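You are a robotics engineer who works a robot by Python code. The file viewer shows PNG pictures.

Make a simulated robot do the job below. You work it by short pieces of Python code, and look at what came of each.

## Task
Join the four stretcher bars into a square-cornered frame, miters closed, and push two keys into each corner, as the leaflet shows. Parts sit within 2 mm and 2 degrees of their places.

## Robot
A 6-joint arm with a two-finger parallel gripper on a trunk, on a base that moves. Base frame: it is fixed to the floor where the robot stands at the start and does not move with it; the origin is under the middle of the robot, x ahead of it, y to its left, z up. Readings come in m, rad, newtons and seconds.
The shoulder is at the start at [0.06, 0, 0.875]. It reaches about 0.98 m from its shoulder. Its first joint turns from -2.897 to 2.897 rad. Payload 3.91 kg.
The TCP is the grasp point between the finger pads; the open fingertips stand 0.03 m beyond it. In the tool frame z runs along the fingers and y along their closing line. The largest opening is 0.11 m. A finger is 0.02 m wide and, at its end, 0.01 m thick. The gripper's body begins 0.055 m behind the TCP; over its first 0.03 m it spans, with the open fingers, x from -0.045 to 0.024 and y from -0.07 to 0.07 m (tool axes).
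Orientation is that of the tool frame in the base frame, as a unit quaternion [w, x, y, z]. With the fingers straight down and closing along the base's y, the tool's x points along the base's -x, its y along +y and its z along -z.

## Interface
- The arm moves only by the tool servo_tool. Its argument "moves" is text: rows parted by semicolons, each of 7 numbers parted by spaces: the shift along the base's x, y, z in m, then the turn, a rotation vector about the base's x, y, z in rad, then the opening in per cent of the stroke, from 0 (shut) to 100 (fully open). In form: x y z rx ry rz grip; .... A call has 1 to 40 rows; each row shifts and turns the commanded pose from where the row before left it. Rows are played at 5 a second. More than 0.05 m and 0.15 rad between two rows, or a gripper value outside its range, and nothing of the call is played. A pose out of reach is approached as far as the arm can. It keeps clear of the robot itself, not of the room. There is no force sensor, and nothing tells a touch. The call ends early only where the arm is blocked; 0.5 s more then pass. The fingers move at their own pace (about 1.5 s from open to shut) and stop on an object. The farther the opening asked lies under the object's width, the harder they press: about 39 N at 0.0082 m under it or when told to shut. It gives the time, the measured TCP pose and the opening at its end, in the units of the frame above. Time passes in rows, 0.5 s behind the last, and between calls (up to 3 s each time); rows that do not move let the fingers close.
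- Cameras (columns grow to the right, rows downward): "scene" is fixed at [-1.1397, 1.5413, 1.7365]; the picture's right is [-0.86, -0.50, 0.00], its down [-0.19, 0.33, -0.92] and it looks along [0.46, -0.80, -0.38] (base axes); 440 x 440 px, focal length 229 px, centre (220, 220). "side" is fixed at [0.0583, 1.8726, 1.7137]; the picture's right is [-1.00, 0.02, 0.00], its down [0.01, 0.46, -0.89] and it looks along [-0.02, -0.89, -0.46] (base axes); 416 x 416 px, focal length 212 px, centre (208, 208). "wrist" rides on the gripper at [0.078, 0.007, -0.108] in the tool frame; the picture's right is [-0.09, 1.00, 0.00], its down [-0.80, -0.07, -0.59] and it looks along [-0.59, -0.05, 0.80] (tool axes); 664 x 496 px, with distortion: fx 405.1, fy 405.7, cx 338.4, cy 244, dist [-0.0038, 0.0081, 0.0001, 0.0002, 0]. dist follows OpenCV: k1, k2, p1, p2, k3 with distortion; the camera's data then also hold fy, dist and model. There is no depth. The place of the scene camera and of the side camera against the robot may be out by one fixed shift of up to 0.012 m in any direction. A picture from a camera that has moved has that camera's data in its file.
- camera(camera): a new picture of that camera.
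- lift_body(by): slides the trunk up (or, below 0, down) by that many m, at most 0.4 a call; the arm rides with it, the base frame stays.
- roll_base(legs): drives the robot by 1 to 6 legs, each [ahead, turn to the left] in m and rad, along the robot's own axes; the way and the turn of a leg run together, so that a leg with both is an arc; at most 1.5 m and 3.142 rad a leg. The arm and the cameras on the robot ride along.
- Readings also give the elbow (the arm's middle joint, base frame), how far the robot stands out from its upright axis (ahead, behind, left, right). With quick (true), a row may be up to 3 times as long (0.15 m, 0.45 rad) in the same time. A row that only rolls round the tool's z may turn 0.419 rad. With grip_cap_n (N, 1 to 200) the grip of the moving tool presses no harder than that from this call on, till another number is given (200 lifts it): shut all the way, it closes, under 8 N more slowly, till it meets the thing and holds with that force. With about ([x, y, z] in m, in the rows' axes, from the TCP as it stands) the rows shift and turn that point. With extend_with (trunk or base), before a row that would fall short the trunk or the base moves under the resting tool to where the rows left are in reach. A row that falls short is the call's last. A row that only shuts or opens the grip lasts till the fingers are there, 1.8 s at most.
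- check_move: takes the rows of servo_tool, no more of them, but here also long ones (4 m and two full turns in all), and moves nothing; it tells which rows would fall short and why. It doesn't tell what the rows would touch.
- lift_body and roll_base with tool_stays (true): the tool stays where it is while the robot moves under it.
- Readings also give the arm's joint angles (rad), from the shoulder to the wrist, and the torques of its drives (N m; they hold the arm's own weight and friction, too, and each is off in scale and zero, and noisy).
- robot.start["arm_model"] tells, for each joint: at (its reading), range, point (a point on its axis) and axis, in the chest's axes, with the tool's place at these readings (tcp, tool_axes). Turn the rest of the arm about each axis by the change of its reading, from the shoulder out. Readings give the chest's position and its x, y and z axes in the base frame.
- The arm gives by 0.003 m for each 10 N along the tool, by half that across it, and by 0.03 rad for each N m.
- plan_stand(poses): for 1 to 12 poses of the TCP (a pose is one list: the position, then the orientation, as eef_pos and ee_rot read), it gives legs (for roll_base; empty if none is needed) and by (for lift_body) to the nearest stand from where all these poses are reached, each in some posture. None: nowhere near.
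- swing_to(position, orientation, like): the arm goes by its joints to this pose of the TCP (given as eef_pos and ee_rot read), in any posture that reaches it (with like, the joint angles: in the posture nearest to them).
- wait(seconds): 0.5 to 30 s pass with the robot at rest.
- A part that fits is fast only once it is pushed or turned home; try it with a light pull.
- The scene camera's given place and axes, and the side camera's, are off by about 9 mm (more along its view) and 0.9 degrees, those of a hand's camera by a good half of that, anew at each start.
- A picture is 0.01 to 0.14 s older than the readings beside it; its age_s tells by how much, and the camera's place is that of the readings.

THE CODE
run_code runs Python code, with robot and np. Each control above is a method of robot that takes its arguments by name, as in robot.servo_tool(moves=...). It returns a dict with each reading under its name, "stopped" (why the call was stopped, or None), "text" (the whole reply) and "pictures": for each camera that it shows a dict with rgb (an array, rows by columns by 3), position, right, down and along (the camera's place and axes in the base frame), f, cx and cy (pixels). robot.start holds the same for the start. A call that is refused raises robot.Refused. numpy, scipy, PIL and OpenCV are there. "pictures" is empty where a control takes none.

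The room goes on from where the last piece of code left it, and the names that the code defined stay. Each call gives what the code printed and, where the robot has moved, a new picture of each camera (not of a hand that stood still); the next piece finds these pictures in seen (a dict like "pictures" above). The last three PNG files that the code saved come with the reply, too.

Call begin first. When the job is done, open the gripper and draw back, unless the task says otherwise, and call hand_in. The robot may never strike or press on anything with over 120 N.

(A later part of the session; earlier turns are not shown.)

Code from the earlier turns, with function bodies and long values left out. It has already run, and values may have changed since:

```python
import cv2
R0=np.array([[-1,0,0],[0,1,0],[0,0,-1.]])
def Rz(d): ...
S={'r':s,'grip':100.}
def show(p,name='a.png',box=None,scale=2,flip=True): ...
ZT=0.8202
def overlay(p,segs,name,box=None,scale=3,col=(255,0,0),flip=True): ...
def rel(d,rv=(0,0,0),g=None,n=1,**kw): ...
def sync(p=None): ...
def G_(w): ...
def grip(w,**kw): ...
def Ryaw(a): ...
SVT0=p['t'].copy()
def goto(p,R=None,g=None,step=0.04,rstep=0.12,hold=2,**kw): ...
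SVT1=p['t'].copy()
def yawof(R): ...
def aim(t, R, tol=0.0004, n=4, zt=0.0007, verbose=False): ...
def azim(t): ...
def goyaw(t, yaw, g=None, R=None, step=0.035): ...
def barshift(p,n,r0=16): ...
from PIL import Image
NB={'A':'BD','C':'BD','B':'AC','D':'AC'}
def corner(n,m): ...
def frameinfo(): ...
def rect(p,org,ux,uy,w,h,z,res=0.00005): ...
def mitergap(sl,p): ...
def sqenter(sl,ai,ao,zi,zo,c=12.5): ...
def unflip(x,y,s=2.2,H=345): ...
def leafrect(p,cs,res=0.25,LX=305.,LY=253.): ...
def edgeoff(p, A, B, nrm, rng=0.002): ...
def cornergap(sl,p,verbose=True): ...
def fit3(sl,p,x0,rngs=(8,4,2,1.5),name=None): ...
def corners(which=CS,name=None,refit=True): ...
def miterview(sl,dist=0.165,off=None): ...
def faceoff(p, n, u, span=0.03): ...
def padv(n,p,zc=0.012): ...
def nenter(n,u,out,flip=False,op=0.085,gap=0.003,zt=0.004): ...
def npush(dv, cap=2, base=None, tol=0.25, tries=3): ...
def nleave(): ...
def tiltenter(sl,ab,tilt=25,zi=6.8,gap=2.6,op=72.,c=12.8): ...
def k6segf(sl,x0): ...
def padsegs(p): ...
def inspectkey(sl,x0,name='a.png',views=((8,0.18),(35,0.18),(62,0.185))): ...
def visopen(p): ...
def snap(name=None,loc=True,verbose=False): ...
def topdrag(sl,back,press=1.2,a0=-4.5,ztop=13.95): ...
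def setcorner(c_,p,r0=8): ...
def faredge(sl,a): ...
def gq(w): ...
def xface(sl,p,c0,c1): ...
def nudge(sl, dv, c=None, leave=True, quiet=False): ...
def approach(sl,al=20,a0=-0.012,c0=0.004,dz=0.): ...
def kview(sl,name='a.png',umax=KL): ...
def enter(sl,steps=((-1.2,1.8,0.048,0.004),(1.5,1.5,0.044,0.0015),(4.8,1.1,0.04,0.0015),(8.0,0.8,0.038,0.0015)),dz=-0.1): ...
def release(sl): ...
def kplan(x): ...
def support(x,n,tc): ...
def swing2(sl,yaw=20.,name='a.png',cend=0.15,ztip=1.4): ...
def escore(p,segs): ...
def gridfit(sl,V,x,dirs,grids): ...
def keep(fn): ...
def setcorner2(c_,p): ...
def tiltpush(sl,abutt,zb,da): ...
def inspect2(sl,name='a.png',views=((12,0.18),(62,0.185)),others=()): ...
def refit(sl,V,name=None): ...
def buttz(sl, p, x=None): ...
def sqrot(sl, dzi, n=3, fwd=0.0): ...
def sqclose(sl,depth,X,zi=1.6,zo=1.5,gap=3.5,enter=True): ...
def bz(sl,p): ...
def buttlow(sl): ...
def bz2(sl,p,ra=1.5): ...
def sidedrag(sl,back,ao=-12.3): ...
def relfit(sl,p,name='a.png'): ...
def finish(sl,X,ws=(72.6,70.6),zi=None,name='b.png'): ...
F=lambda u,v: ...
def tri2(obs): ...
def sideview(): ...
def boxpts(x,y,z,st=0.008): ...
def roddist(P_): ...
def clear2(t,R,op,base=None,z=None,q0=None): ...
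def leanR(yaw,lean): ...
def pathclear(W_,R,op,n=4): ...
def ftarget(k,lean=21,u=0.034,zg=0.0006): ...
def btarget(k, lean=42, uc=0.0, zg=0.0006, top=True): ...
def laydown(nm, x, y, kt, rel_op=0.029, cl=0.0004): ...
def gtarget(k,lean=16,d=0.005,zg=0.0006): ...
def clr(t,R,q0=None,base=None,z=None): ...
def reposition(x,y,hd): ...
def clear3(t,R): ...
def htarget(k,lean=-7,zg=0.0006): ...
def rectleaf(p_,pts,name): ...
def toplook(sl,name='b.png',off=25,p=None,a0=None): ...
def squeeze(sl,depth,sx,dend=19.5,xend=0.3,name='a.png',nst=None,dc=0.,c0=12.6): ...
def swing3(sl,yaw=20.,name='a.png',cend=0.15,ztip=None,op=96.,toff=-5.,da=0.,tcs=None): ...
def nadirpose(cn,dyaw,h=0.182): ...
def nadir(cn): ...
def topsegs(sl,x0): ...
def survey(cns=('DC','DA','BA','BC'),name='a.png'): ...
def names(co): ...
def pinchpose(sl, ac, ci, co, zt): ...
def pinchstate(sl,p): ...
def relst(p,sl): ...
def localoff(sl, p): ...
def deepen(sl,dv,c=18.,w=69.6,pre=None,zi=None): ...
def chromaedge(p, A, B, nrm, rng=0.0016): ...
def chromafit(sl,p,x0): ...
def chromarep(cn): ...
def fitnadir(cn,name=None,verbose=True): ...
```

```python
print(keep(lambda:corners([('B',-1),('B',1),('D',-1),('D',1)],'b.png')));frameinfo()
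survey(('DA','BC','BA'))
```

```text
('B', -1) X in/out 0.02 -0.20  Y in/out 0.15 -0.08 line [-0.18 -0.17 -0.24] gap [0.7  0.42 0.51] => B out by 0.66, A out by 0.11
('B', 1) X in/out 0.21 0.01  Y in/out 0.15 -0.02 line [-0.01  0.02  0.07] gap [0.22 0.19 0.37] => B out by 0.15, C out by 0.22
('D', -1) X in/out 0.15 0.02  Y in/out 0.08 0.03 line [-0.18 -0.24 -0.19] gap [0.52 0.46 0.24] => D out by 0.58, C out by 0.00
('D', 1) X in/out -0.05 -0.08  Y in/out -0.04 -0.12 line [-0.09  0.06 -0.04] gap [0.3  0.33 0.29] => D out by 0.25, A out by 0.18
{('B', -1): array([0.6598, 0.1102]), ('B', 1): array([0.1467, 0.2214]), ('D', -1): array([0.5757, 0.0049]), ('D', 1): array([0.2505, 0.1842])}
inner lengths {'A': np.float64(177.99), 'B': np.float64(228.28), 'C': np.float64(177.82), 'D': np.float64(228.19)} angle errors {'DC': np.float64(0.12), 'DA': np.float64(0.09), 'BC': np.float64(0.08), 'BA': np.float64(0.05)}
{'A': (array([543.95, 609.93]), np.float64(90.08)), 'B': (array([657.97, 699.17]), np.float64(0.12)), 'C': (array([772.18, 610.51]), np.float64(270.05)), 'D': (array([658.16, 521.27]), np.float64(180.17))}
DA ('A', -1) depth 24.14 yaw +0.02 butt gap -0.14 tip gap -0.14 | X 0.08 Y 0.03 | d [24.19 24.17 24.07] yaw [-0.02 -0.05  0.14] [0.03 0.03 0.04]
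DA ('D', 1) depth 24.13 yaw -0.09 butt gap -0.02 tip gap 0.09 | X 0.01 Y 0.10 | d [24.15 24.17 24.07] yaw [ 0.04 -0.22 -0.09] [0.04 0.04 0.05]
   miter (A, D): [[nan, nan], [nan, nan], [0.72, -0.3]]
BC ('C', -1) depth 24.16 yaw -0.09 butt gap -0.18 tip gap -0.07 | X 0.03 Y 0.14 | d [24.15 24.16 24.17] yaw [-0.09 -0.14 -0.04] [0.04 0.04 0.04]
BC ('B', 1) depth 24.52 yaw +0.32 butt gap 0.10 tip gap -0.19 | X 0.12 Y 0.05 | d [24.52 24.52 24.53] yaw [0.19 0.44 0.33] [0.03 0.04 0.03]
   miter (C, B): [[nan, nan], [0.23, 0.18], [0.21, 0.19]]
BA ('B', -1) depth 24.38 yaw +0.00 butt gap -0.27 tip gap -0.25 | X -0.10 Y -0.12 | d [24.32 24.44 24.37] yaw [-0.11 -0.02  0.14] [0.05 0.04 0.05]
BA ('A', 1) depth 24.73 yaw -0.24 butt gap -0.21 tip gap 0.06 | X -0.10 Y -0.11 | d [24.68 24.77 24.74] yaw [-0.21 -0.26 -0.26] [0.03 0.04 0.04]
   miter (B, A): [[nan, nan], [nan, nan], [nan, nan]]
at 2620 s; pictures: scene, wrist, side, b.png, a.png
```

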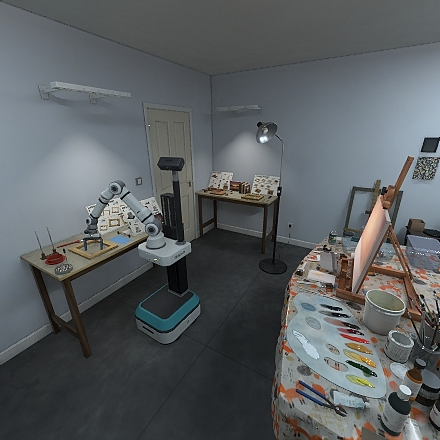

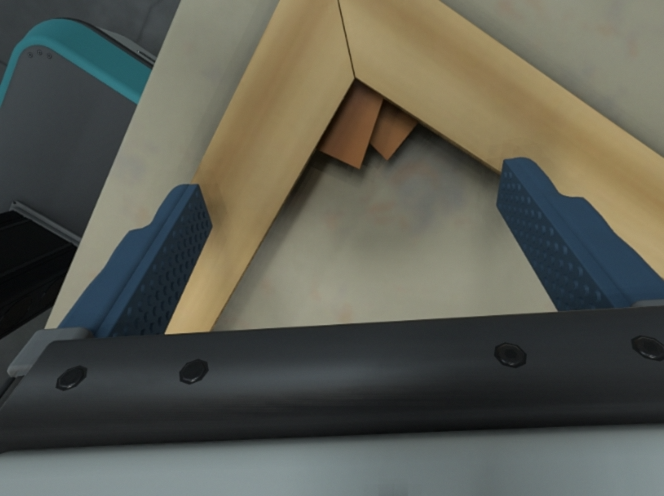

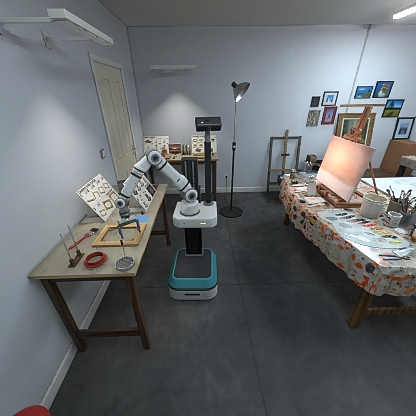

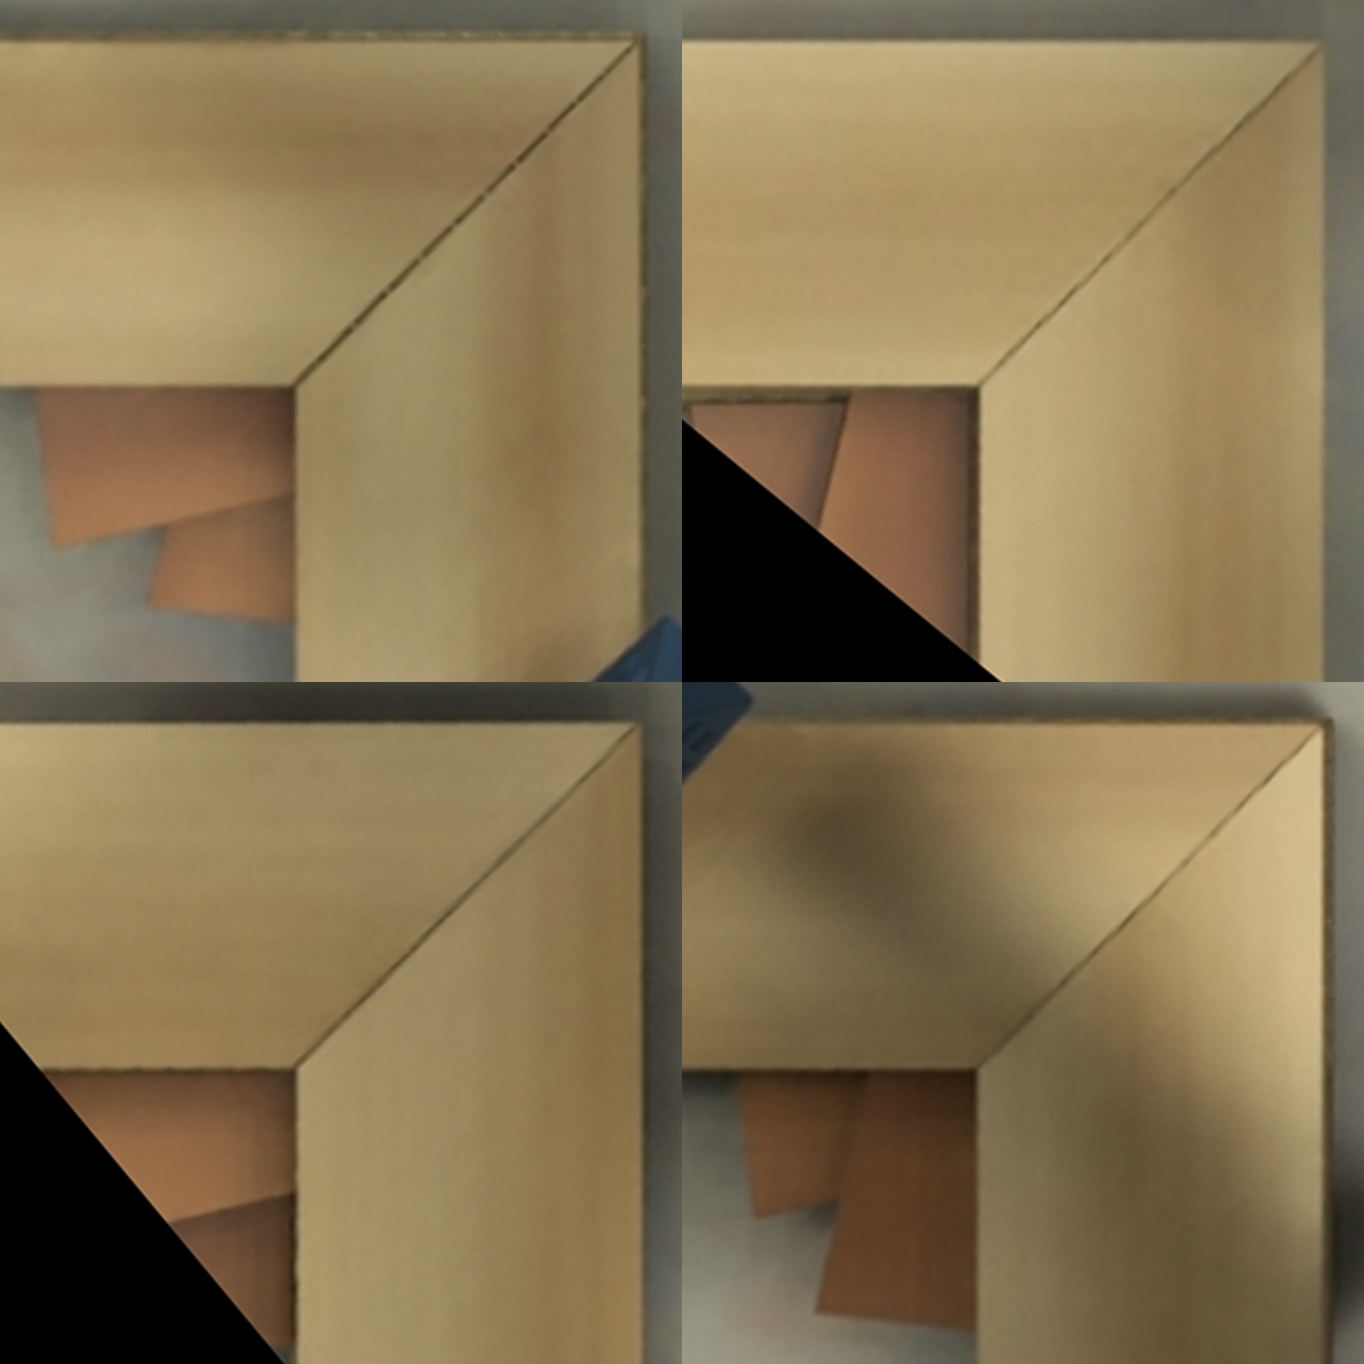

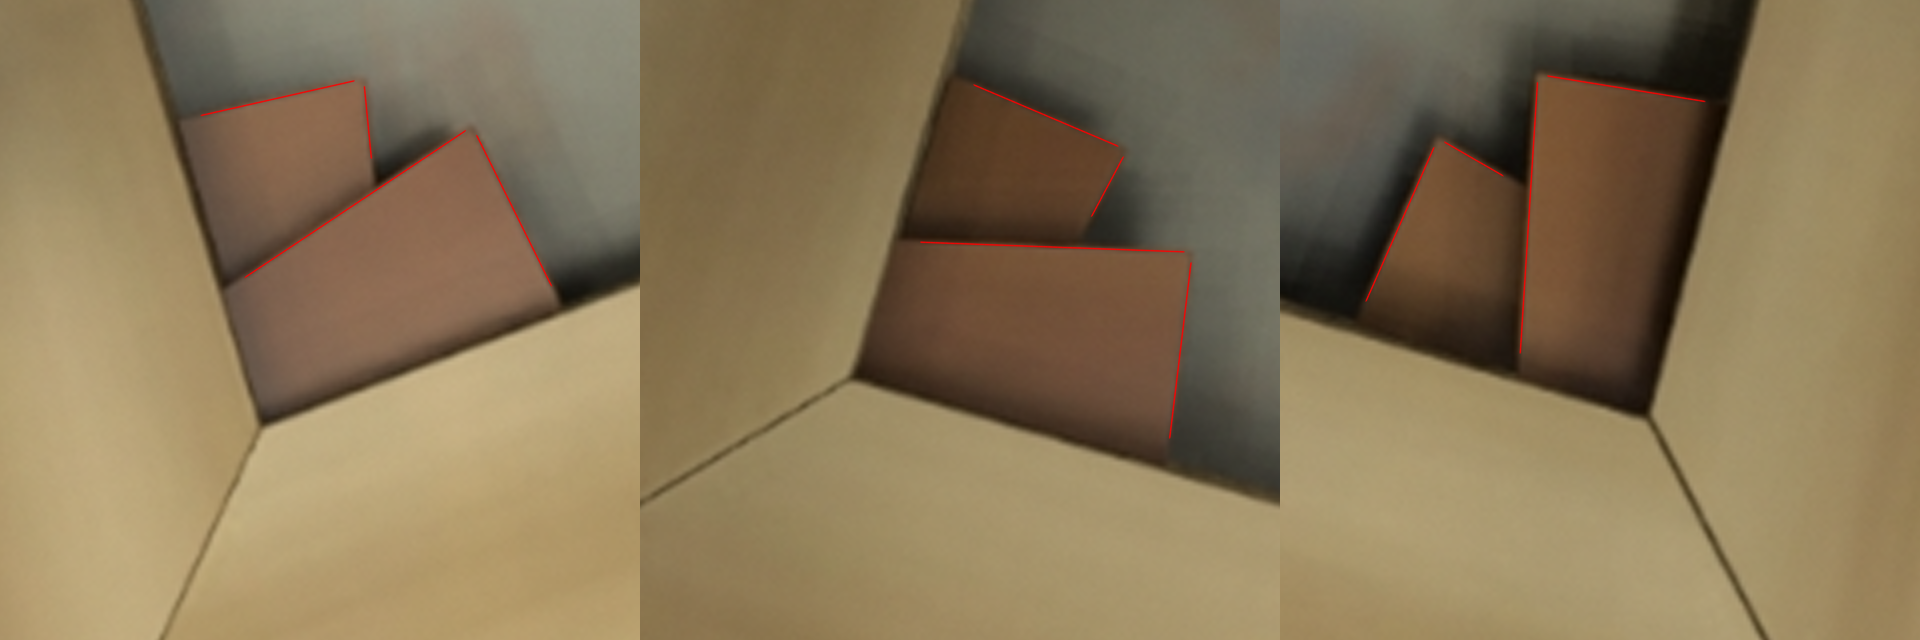

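```python
p=nudge(('B',-1),-0.1)
print(keep(lambda:corners([('B',-1),('B',1)],'b.png')));frameinfo()
survey(('BC','BA'))
```

```text
nudge ('B', -1) want -0.09 at the finger, moved -0.43; op 84.4/84.0 18
('B', -1) X in/out -0.01 -0.27  Y in/out 0.14 -0.10 line [ 0.07 -0.02 -0.03] gap [0.48 0.21 0.32] => B out by 0.23, A out by 0.25
('B', 1) X in/out 0.15 0.03  Y in/out 0.14 -0.02 line [ 0.02 -0.02  0.15] gap [0.17 0.2  0.37] => B out by 0.10, C out by 0.25
{('B', -1): array([0.2275, 0.248 ]), ('B', 1): array([0.1016, 0.2477])}
inner lengths {'A': np.float64(177.51), 'B': np.float64(228.35), 'C': np.float64(177.74), 'D': np.float64(228.19)} angle errors {'DC': np.float64(0.12), 'DA': np.float64(0.06), 'BC': np.float64(0.17), 'BA': np.float64(0.12)}
{'A': (array([543.91, 609.69]), np.float64(90.1)), 'B': (array([657.93, 698.89]), np.float64(0.22)), 'C': (array([772.18, 610.47]), np.float64(270.05)), 'D': (array([658.16, 521.27]), np.float64(180.17))}
BC ('C', -1) depth 24.15 yaw -0.03 butt gap -0.15 tip gap -0.10 | X 0.02 Y 0.13 | d [24.09 24.17 24.18] yaw [ 0.09 -0.03 -0.13] [0.05 0.05 0.04]
BC ('B', 1) depth 24.64 yaw +0.01 butt gap -0.03 tip gap -0.02 | X 0.08 Y 0.07 | d [24.62 24.66 24.63] yaw [ 0.01  0.1  -0.07] [0.03 0.05 0.03]
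   miter (C, B): [[nan, nan], [0.18, 0.18], [0.18, 0.18]]
BA ('B', -1) depth 24.33 yaw +0.12 butt gap -0.03 tip gap -0.12 | X -0.09 Y 0.01 | d [24.25 24.39 24.34] yaw [0.25 0.05 0.07] [0.06 0.06 0.05]
BA ('A', 1) depth 24.55 yaw +0.07 butt gap -0.18 tip gap -0.23 | X 0.04 Y -0.13 | d [24.48 24.58 24.59] yaw [ 0.3   0.06 -0.14] [0.04 0.04 0.04]
   miter (B, A): [[nan, nan], [nan, nan], [nan, nan]]
at 2661 s; pictures: scene, wrist, side, b.png, a.png
```

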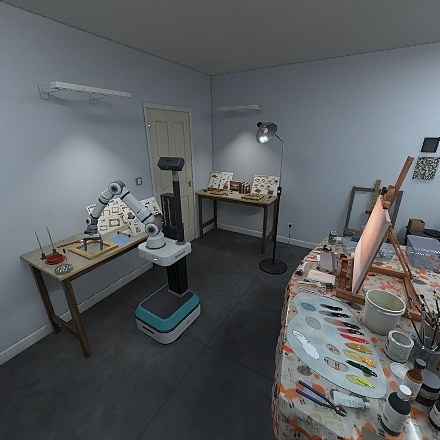

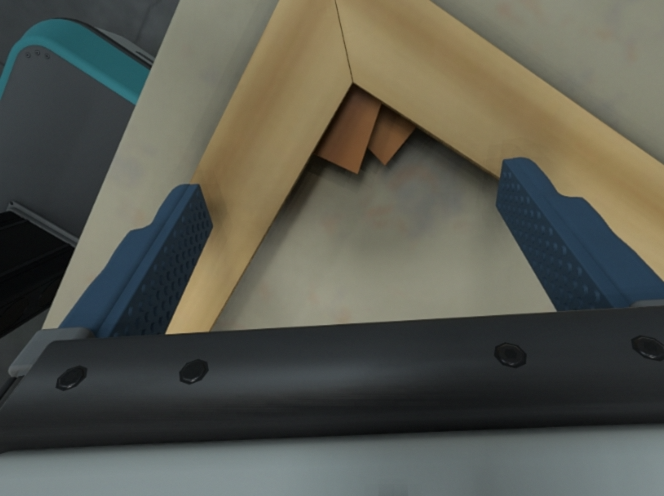

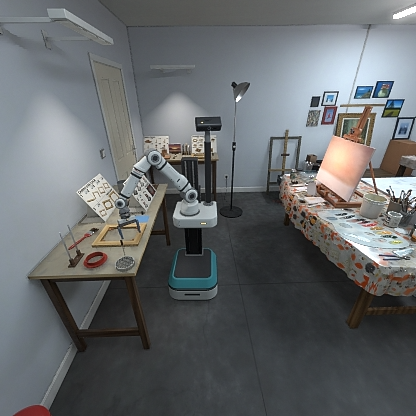

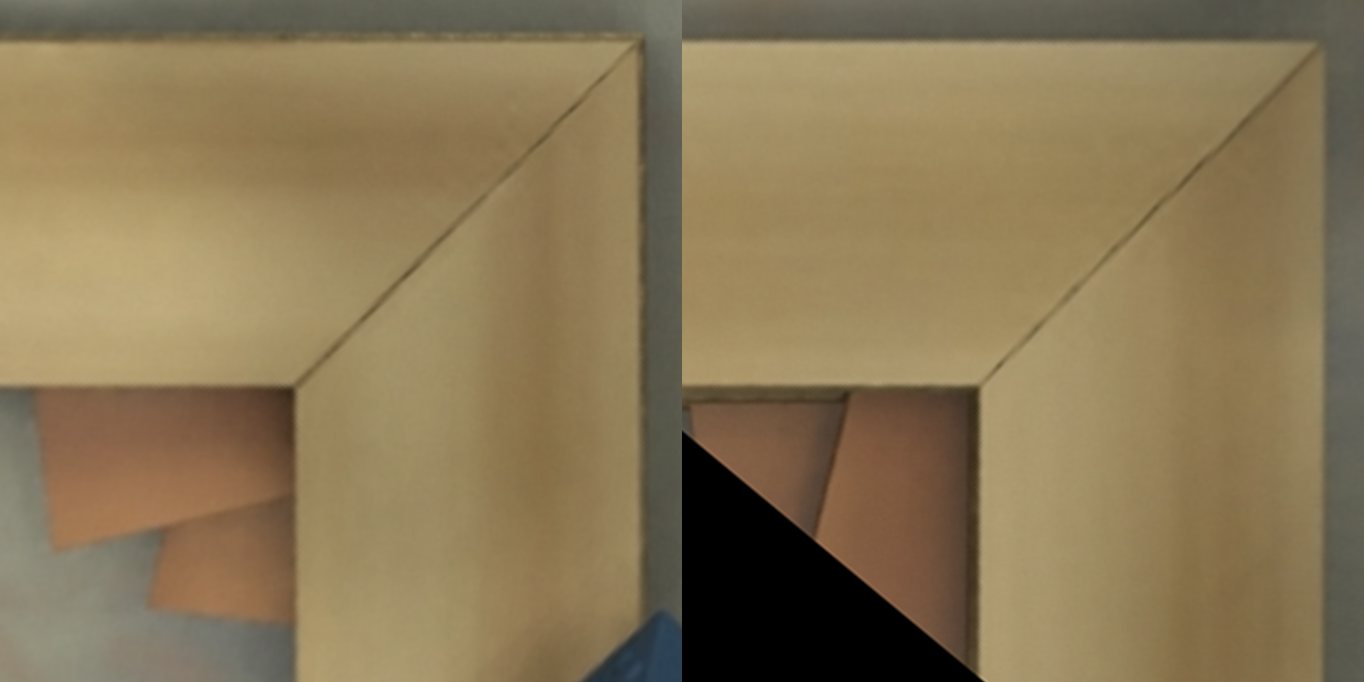

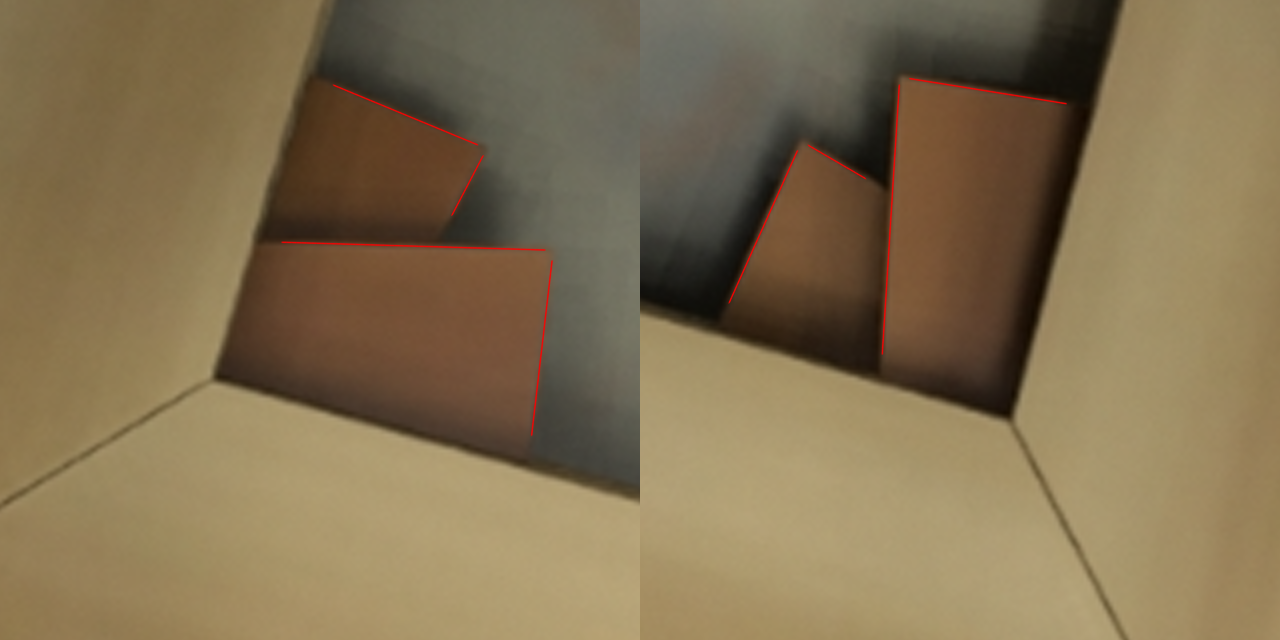

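```python
sync();rel((0,0,0.04),n=2);sync()
print(SVT0,SVT1)
RS=Rz(11)@R0 if abs(Rz(90)[0,0])<1e-6 else Rz(np.radians(11))@R0
print(RS.round(3),np.degrees(yawof(RS)),np.degrees(yawof(S['cR'])),np.degrees(azim(np.array([0.542,0.874,1]))),S['r']['joint angles'])
```

```text
[0.6833 0.6208 0.9664] [0.542  0.8741 0.9667]
[[-0.982 -0.191  0.   ]
 [-0.191  0.982  0.   ]
 [ 0.     0.    -1.   ]] 10.999999999999998 -53.828666798858954 54.34933761149383 [1.031, 0.471, 0.0, 1.934, 0.456, 0.833, 1.117]
at 2662 s; pictures: scene, wrist, side
```

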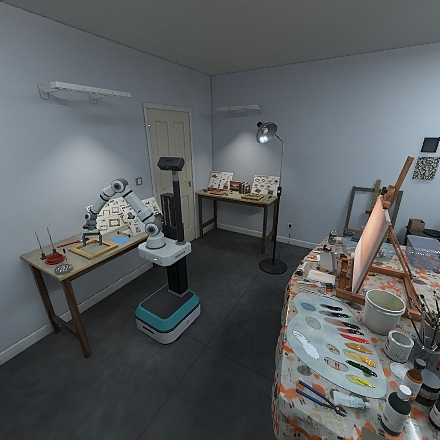

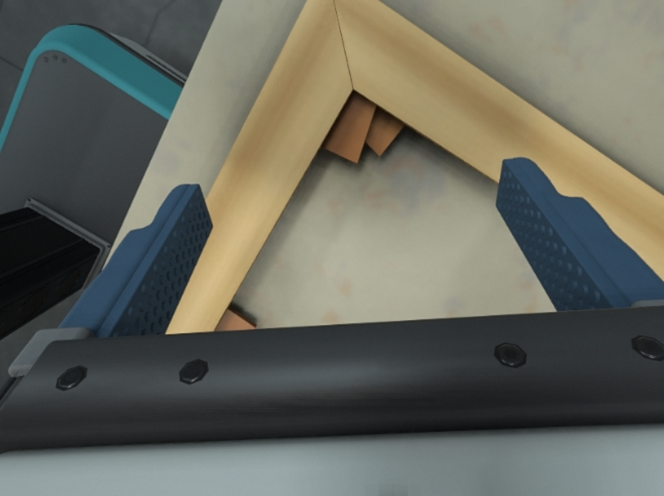

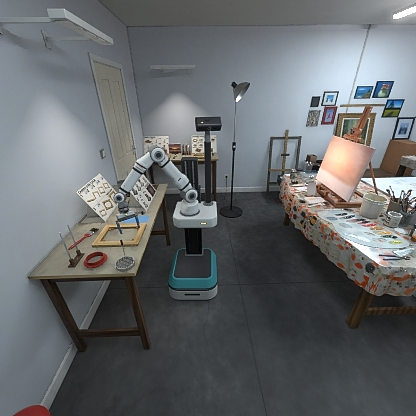

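```python
sync();goto([S['cp'][0],S['cp'][1]-0.01,1.05],step=0.025)
goyaw(np.array([S['cp'][0],S['cp'][1],1.05]),np.radians(11),g=G_(0.05));sync()
goto([SVT1[0],SVT1[1],1.05],RS,step=0.025);p=snap()
print(p['t'],p['nm'],S['cp'],S['r']['joint angles'])
k=np.array([SVT1[0],SVT1[1],0.]);
im=overlay(p,[(k+[0,0,0.942],k+[0,0,0.975]),(k+[-0.01,0,0.975],k+[0.01,0,0.975]),(k+[0,-0.01,0.975],k+[0,0.01,0.975])],'a.png',scale=2)
```

```text
[0.5413 0.8718 1.0517] 175 [0.542  0.8741 1.05  ] [0.585, 0.616, 0.0, 1.265, 0.002, 1.264, 0.757]
at 2668 s; pictures: scene, wrist, side, a.png
```

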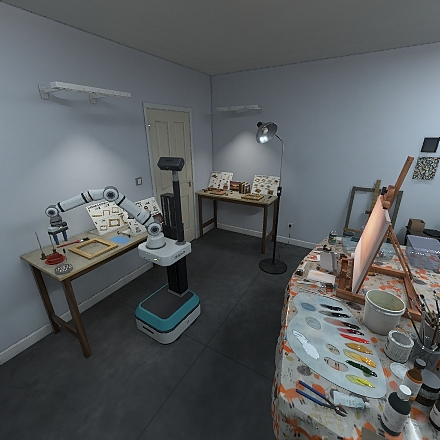

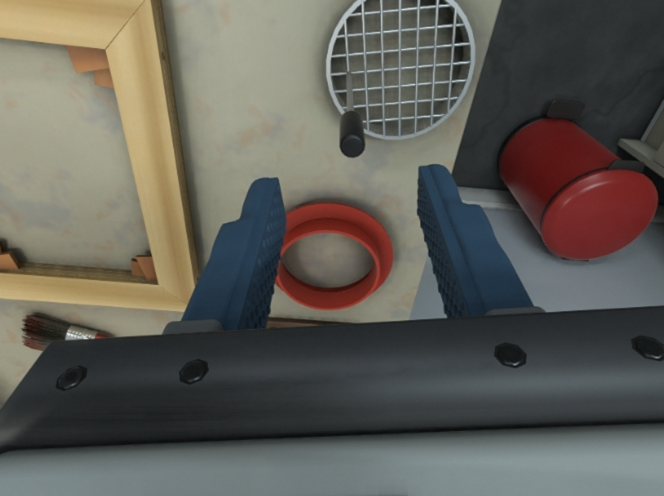

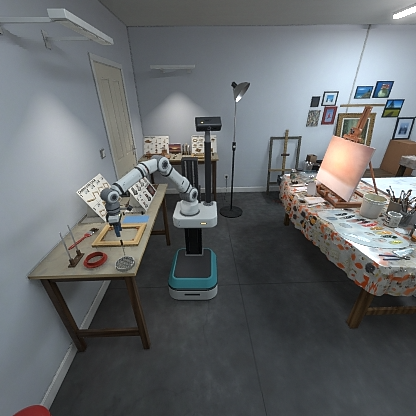

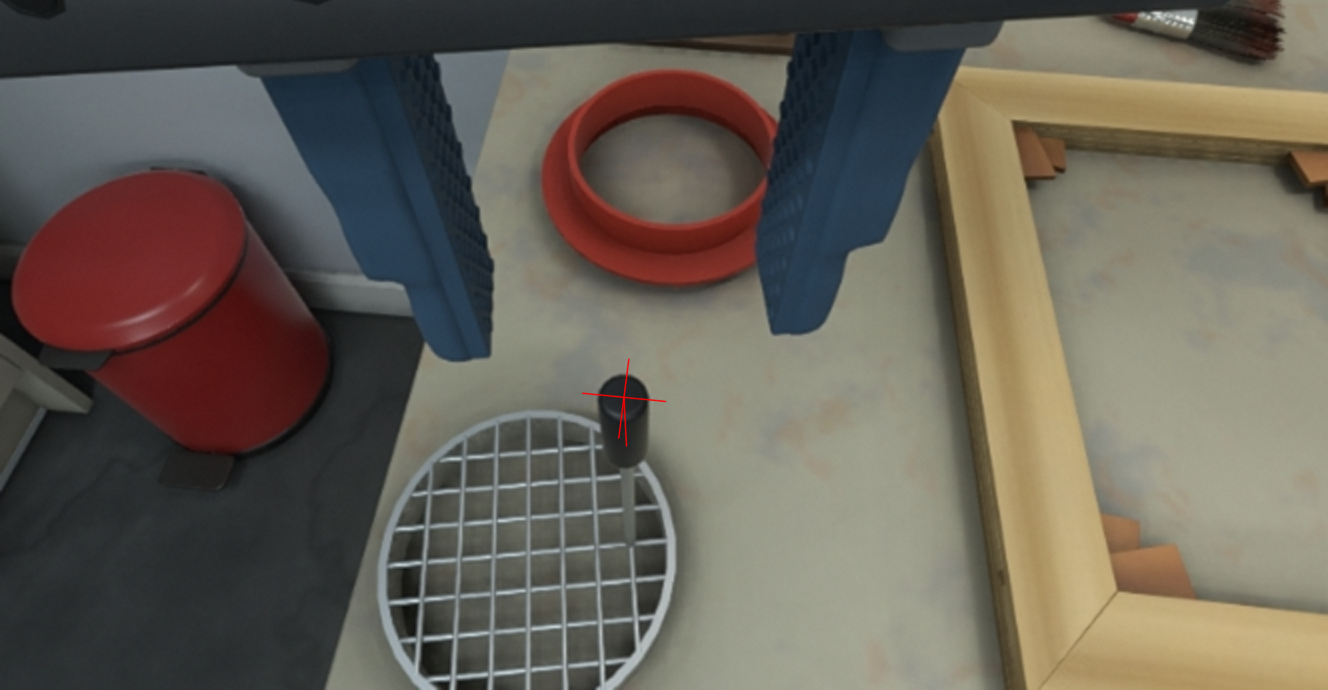

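```python
bb=S['cp']-p['t']
goto(np.array(SVT1)+bb+[0,0,0.012],step=0.015);p=aim(np.array(SVT1)+[0,0,0.012],RS,tol=0.0008,zt=0.001,n=3)
rel((0,0,-0.012),n=2);rel((0,0,0));p=snap();print(p['t'],p['nm'],p['open'])
overlay(p,[(k+[0,0,0.942],k+[0,0,0.975]),(k+[-0.01,0,0.975],k+[0.01,0,0.975]),(k+[0,-0.01,0.975],k+[0,0.01,0.975])],'a.png',scale=2);
```

```text
[0.5428 0.8734 0.9676] 67 0.04967682211247078
at 2672 s; pictures: scene, wrist, side, a.png
```

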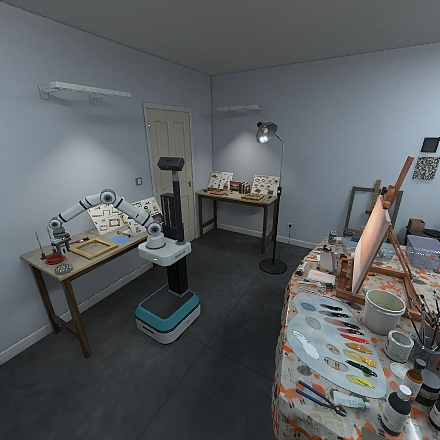

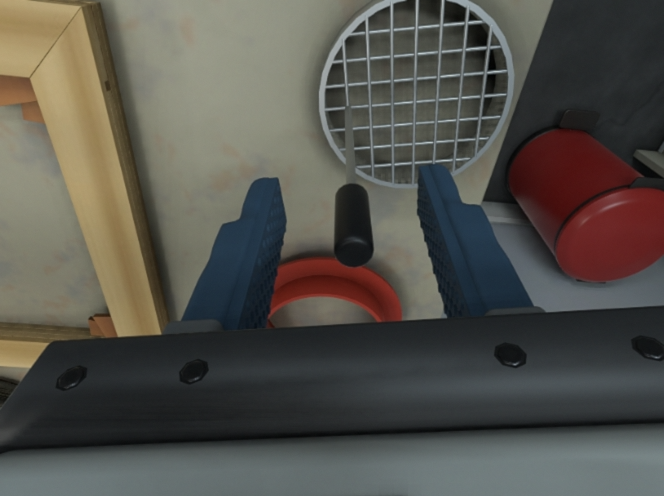

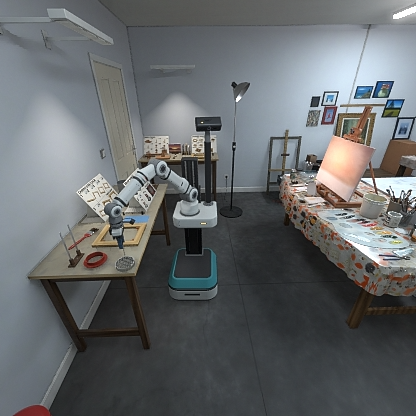

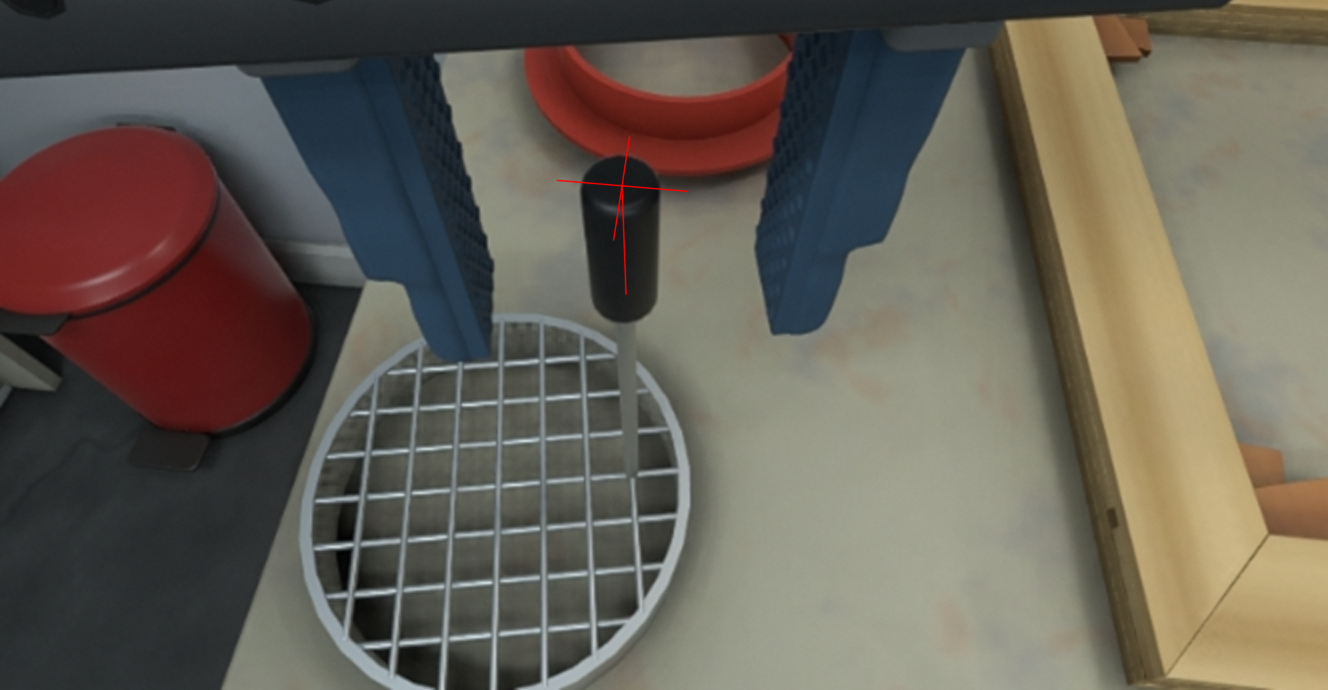

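```python
rel((0,0,-0.001));grip(0.0,grip_cap_n=30);rel((0,0,0),n=3);p=snap();SVG=p;print('grip',p['open'],p['t'],p['nm']);zg=S['r']['eef_pos'][2] if 'eef_pos' in S['r'] else None;print(zg)
rel((0,0,0.01),n=3);rel((0,0,0.05),n=4);rel((0,0,0));p=snap();print(p['open'],p['t'])
Image.fromarray(np.hstack([SVG['rgb'][:345],p['rgb'][:345]])).save('a.png')
```

```text
grip 0.0118 [0.5432 0.8737 0.9666] 92
0.966
0.0118 [0.5416 0.8736 1.0261]
at 2678 s; pictures: scene, wrist, side, a.png
```

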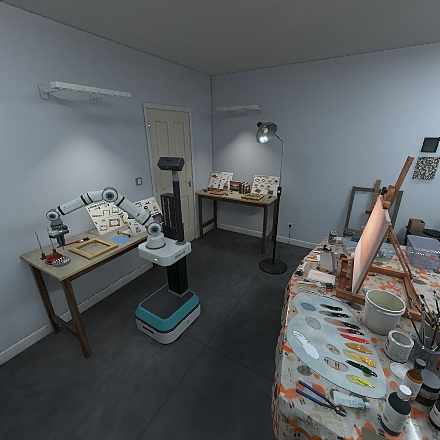

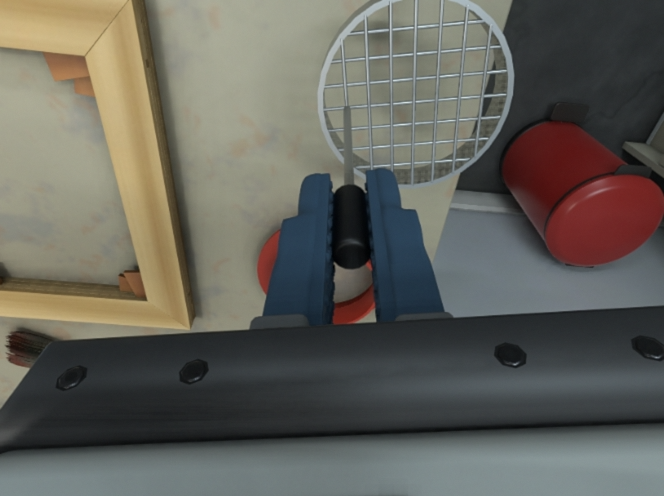

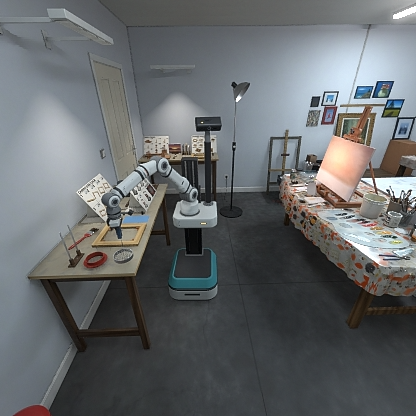

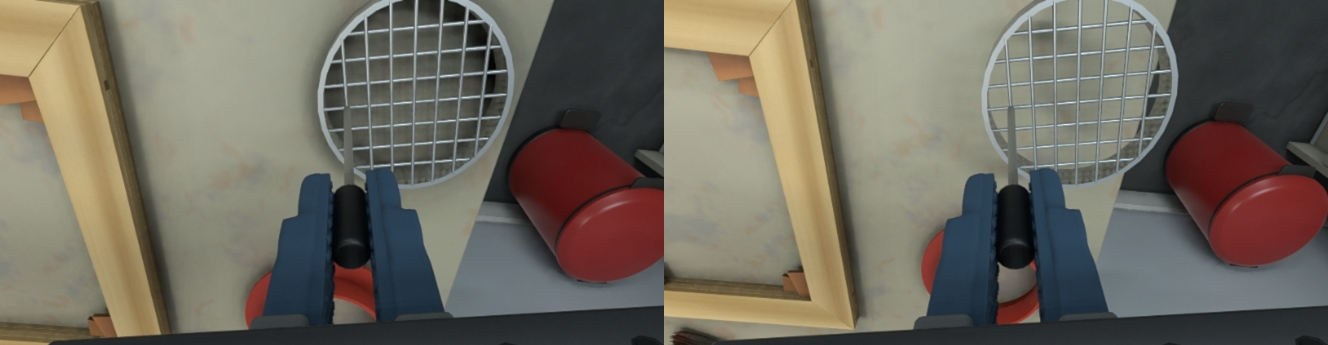

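```python
sync();TG=np.array([0.682,0.598,1.026])
goto(TG,RS,step=0.015);p=snap();print(p['t'],p['nm'],p['open'])
cc=p['t'][:2]+np.array([0.6752-0.6833,0.6594-0.6208]);print(cc)
th=np.linspace(0,2*np.pi,25);C=np.c_[cc[0]+0.051*np.cos(th),cc[1]+0.051*np.sin(th),np.full(25,ZT)]
C2=C+[0,0,p['t'][2]-0.9664+0.02]
overlay(p,[(C[i],C[i+1]) for i in range(24)]+[(C2[i],C2[i+1]) for i in range(24)],'a.png',scale=2);
```

```text
[0.6828 0.5988 1.0259] 155 0.0118
[0.6747 0.6374]
at 2682 s; pictures: scene, wrist, side, a.png
```

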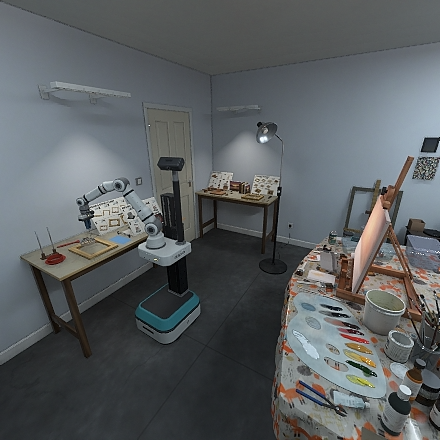

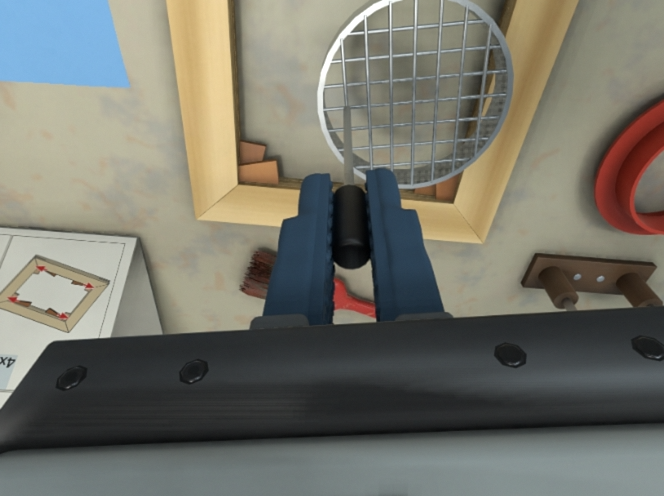

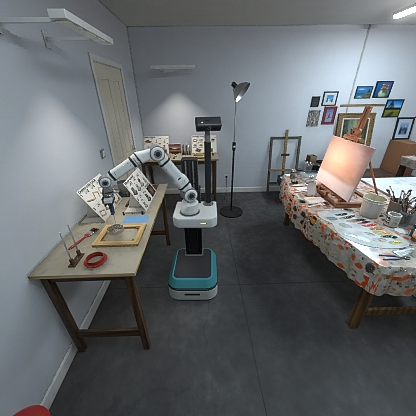

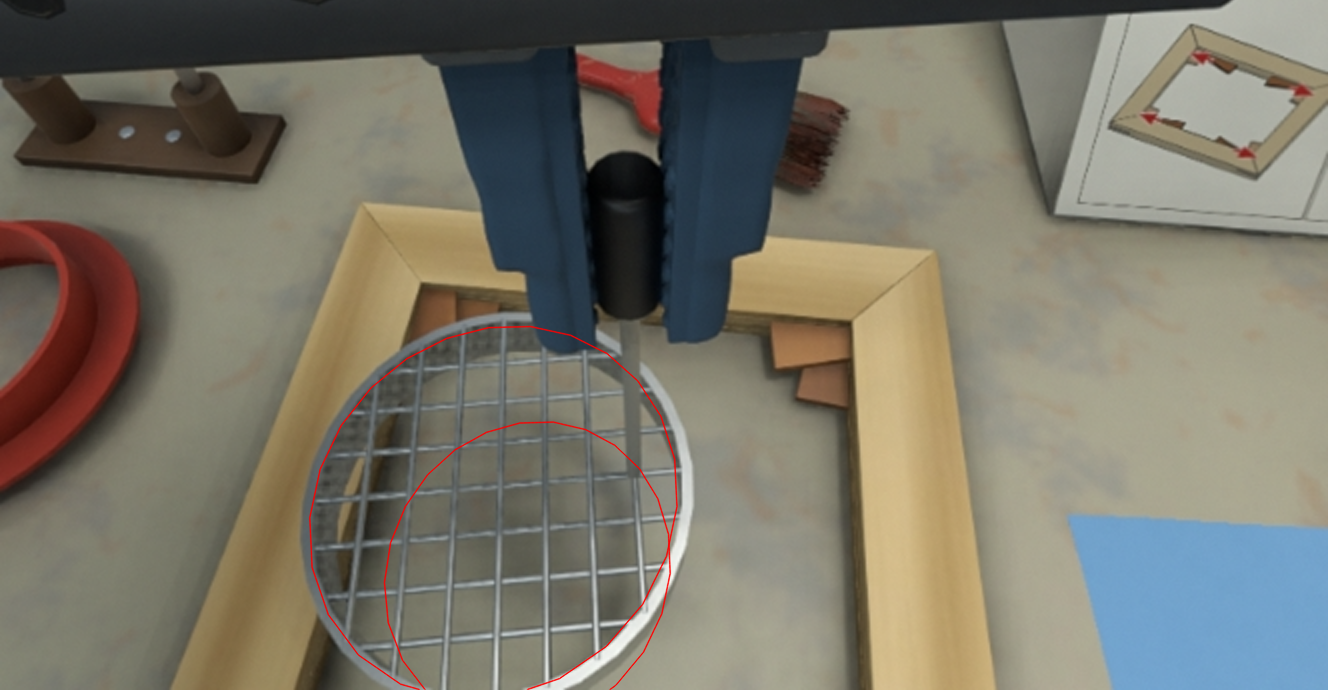

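```python
rel((0,-0.002,-0.034),n=4);rel((0,0,0));p=snap();print(p['t'],p['nm'])
rel((0,0,0.9716-p['t'][2]),n=5);rel((0,0,0));p=snap();print(p['t'],p['nm'],S['r']['eef_pos'],p['open'])
show(p,'a.png',box=(100,0,600,345),scale=2.2)
```

```text
[0.6833 0.5965 0.9929] 125
[0.6835 0.5966 0.9705] 98 [0.6833, 0.5957, 0.9716] 0.0118
at 2685 s; pictures: scene, wrist, side, a.png
```

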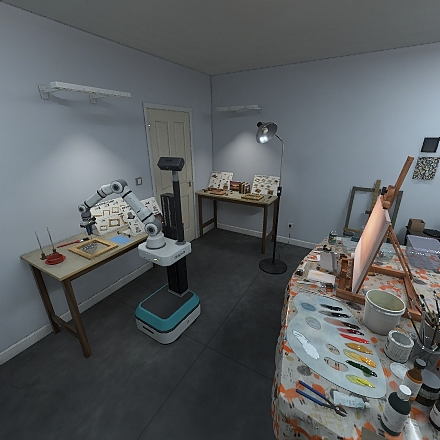

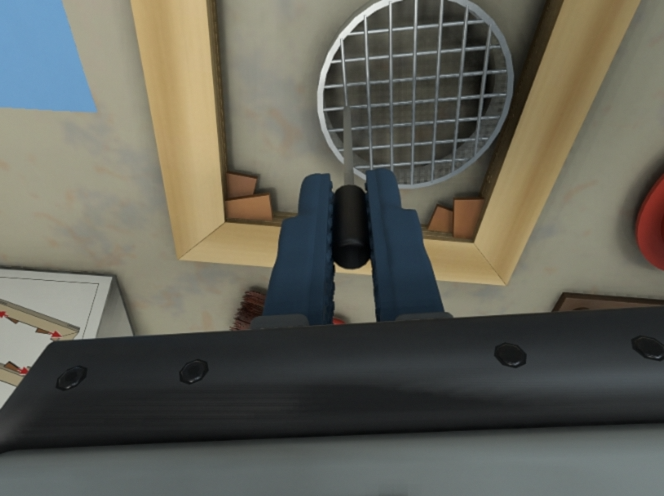

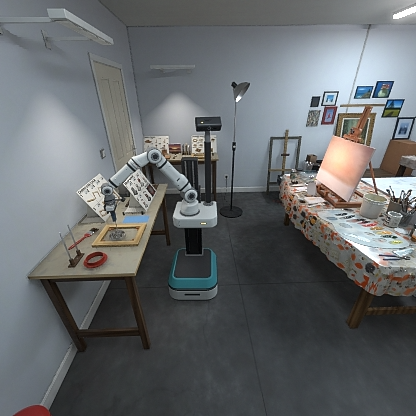

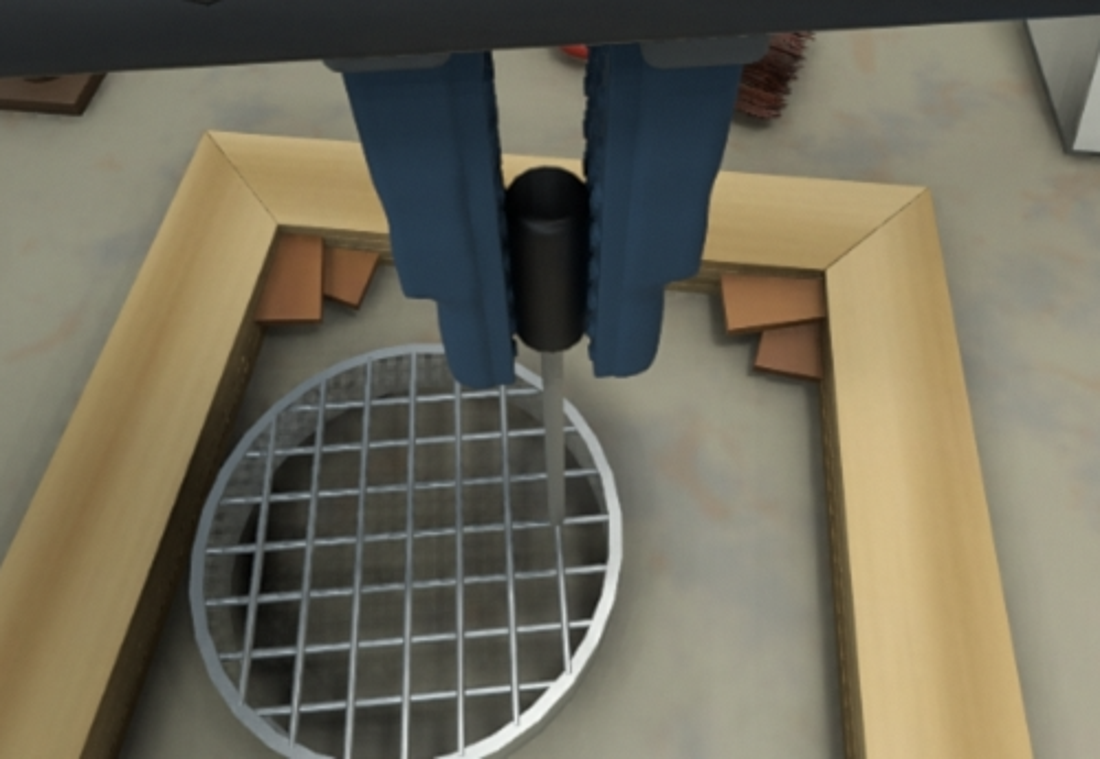

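```python
rel((0,0,-0.0052),n=5);rel((0,0,0),n=2);p=snap();print(p['t'],S['r']['eef_pos'])
grip(0.02);grip(0.05,grip_cap_n=200);p1=snap();print(p1['open'])
rel((0,0,0.02),n=3);rel((0,0,0.07),n=3);rel((0,0,0));p=snap();print(p['t'])
Image.fromarray(np.hstack([p1['rgb'][:345],p['rgb'][:345]])).save('a.png')
```

```text
[0.6828 0.597  0.9661] [0.682, 0.5981, 0.9662]
0.04942984072864251
[0.6826 0.5973 1.0548]
at 2691 s; pictures: scene, wrist, side, a.png
```

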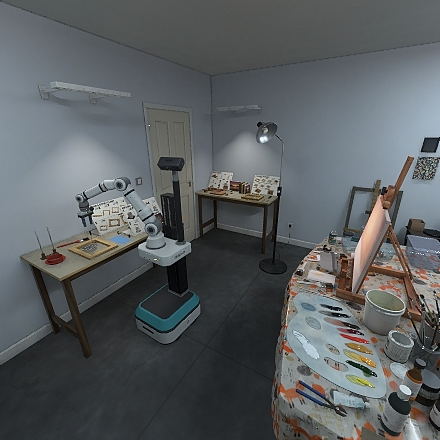

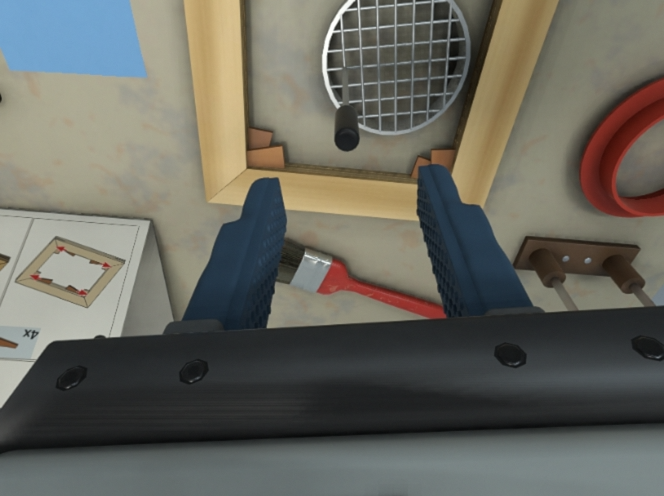

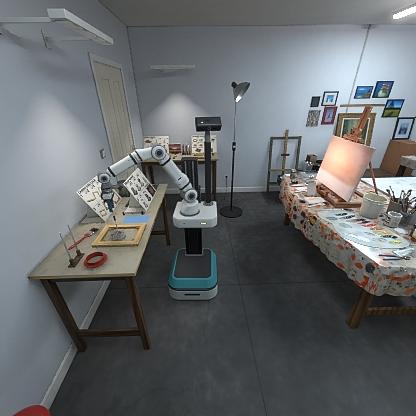

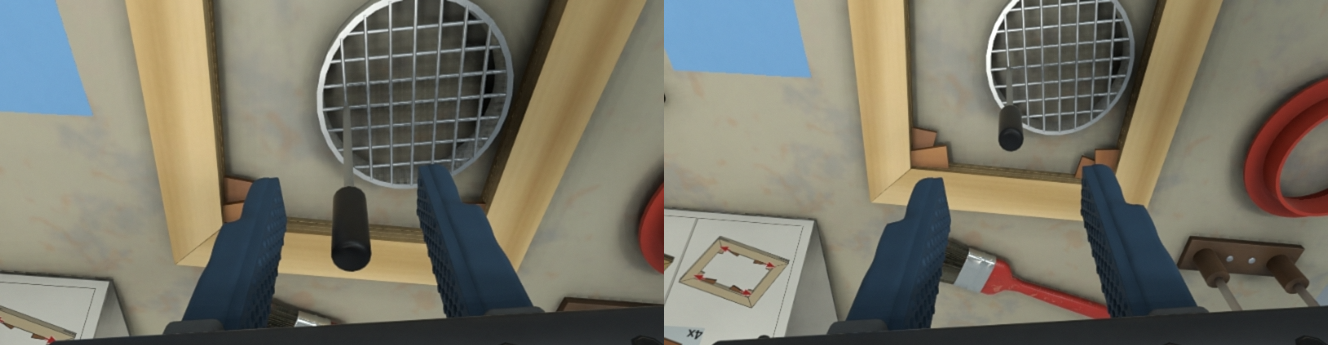

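```python
sync();goto([0.58,0.61,1.10],Ryaw(0.),g=100,step=0.025);p=snap();print(p['t'],p['nm'])
segs=[]
for n in 'ABCD':
    a=corner(n,NB[n][0]);b=corner(n,NB[n][1]);segs.append((np.r_[a,ZT+0.0198],np.r_[b,ZT+0.0198]))
    print(n,barshift(p,n))
overlay(p,segs,'a.png',scale=2.2)
st=robot.start['pictures'];q=robot.camera(camera='side')['pictures']['side']['rgb']
A_=cv2.resize(st['side']['rgb'][150:300,10:190],None,fx=4,fy=4,interpolation=cv2.INTER_CUBIC);B_=cv2.resize(q[150:300,10:190],None,fx=4,fy=4,interpolation=cv2.INTER_CUBIC)
Image.fromarray(np.hstack([A_,B_])).save('b.png')
```

```text
[0.5807 0.6094 1.0989] 220
A 0.07635137085024132
B -0.026374532125065225
C 0.020998532687512658
D -0.13551010974825475
at 2693 s; pictures: scene, wrist, side, a.png, b.png
```

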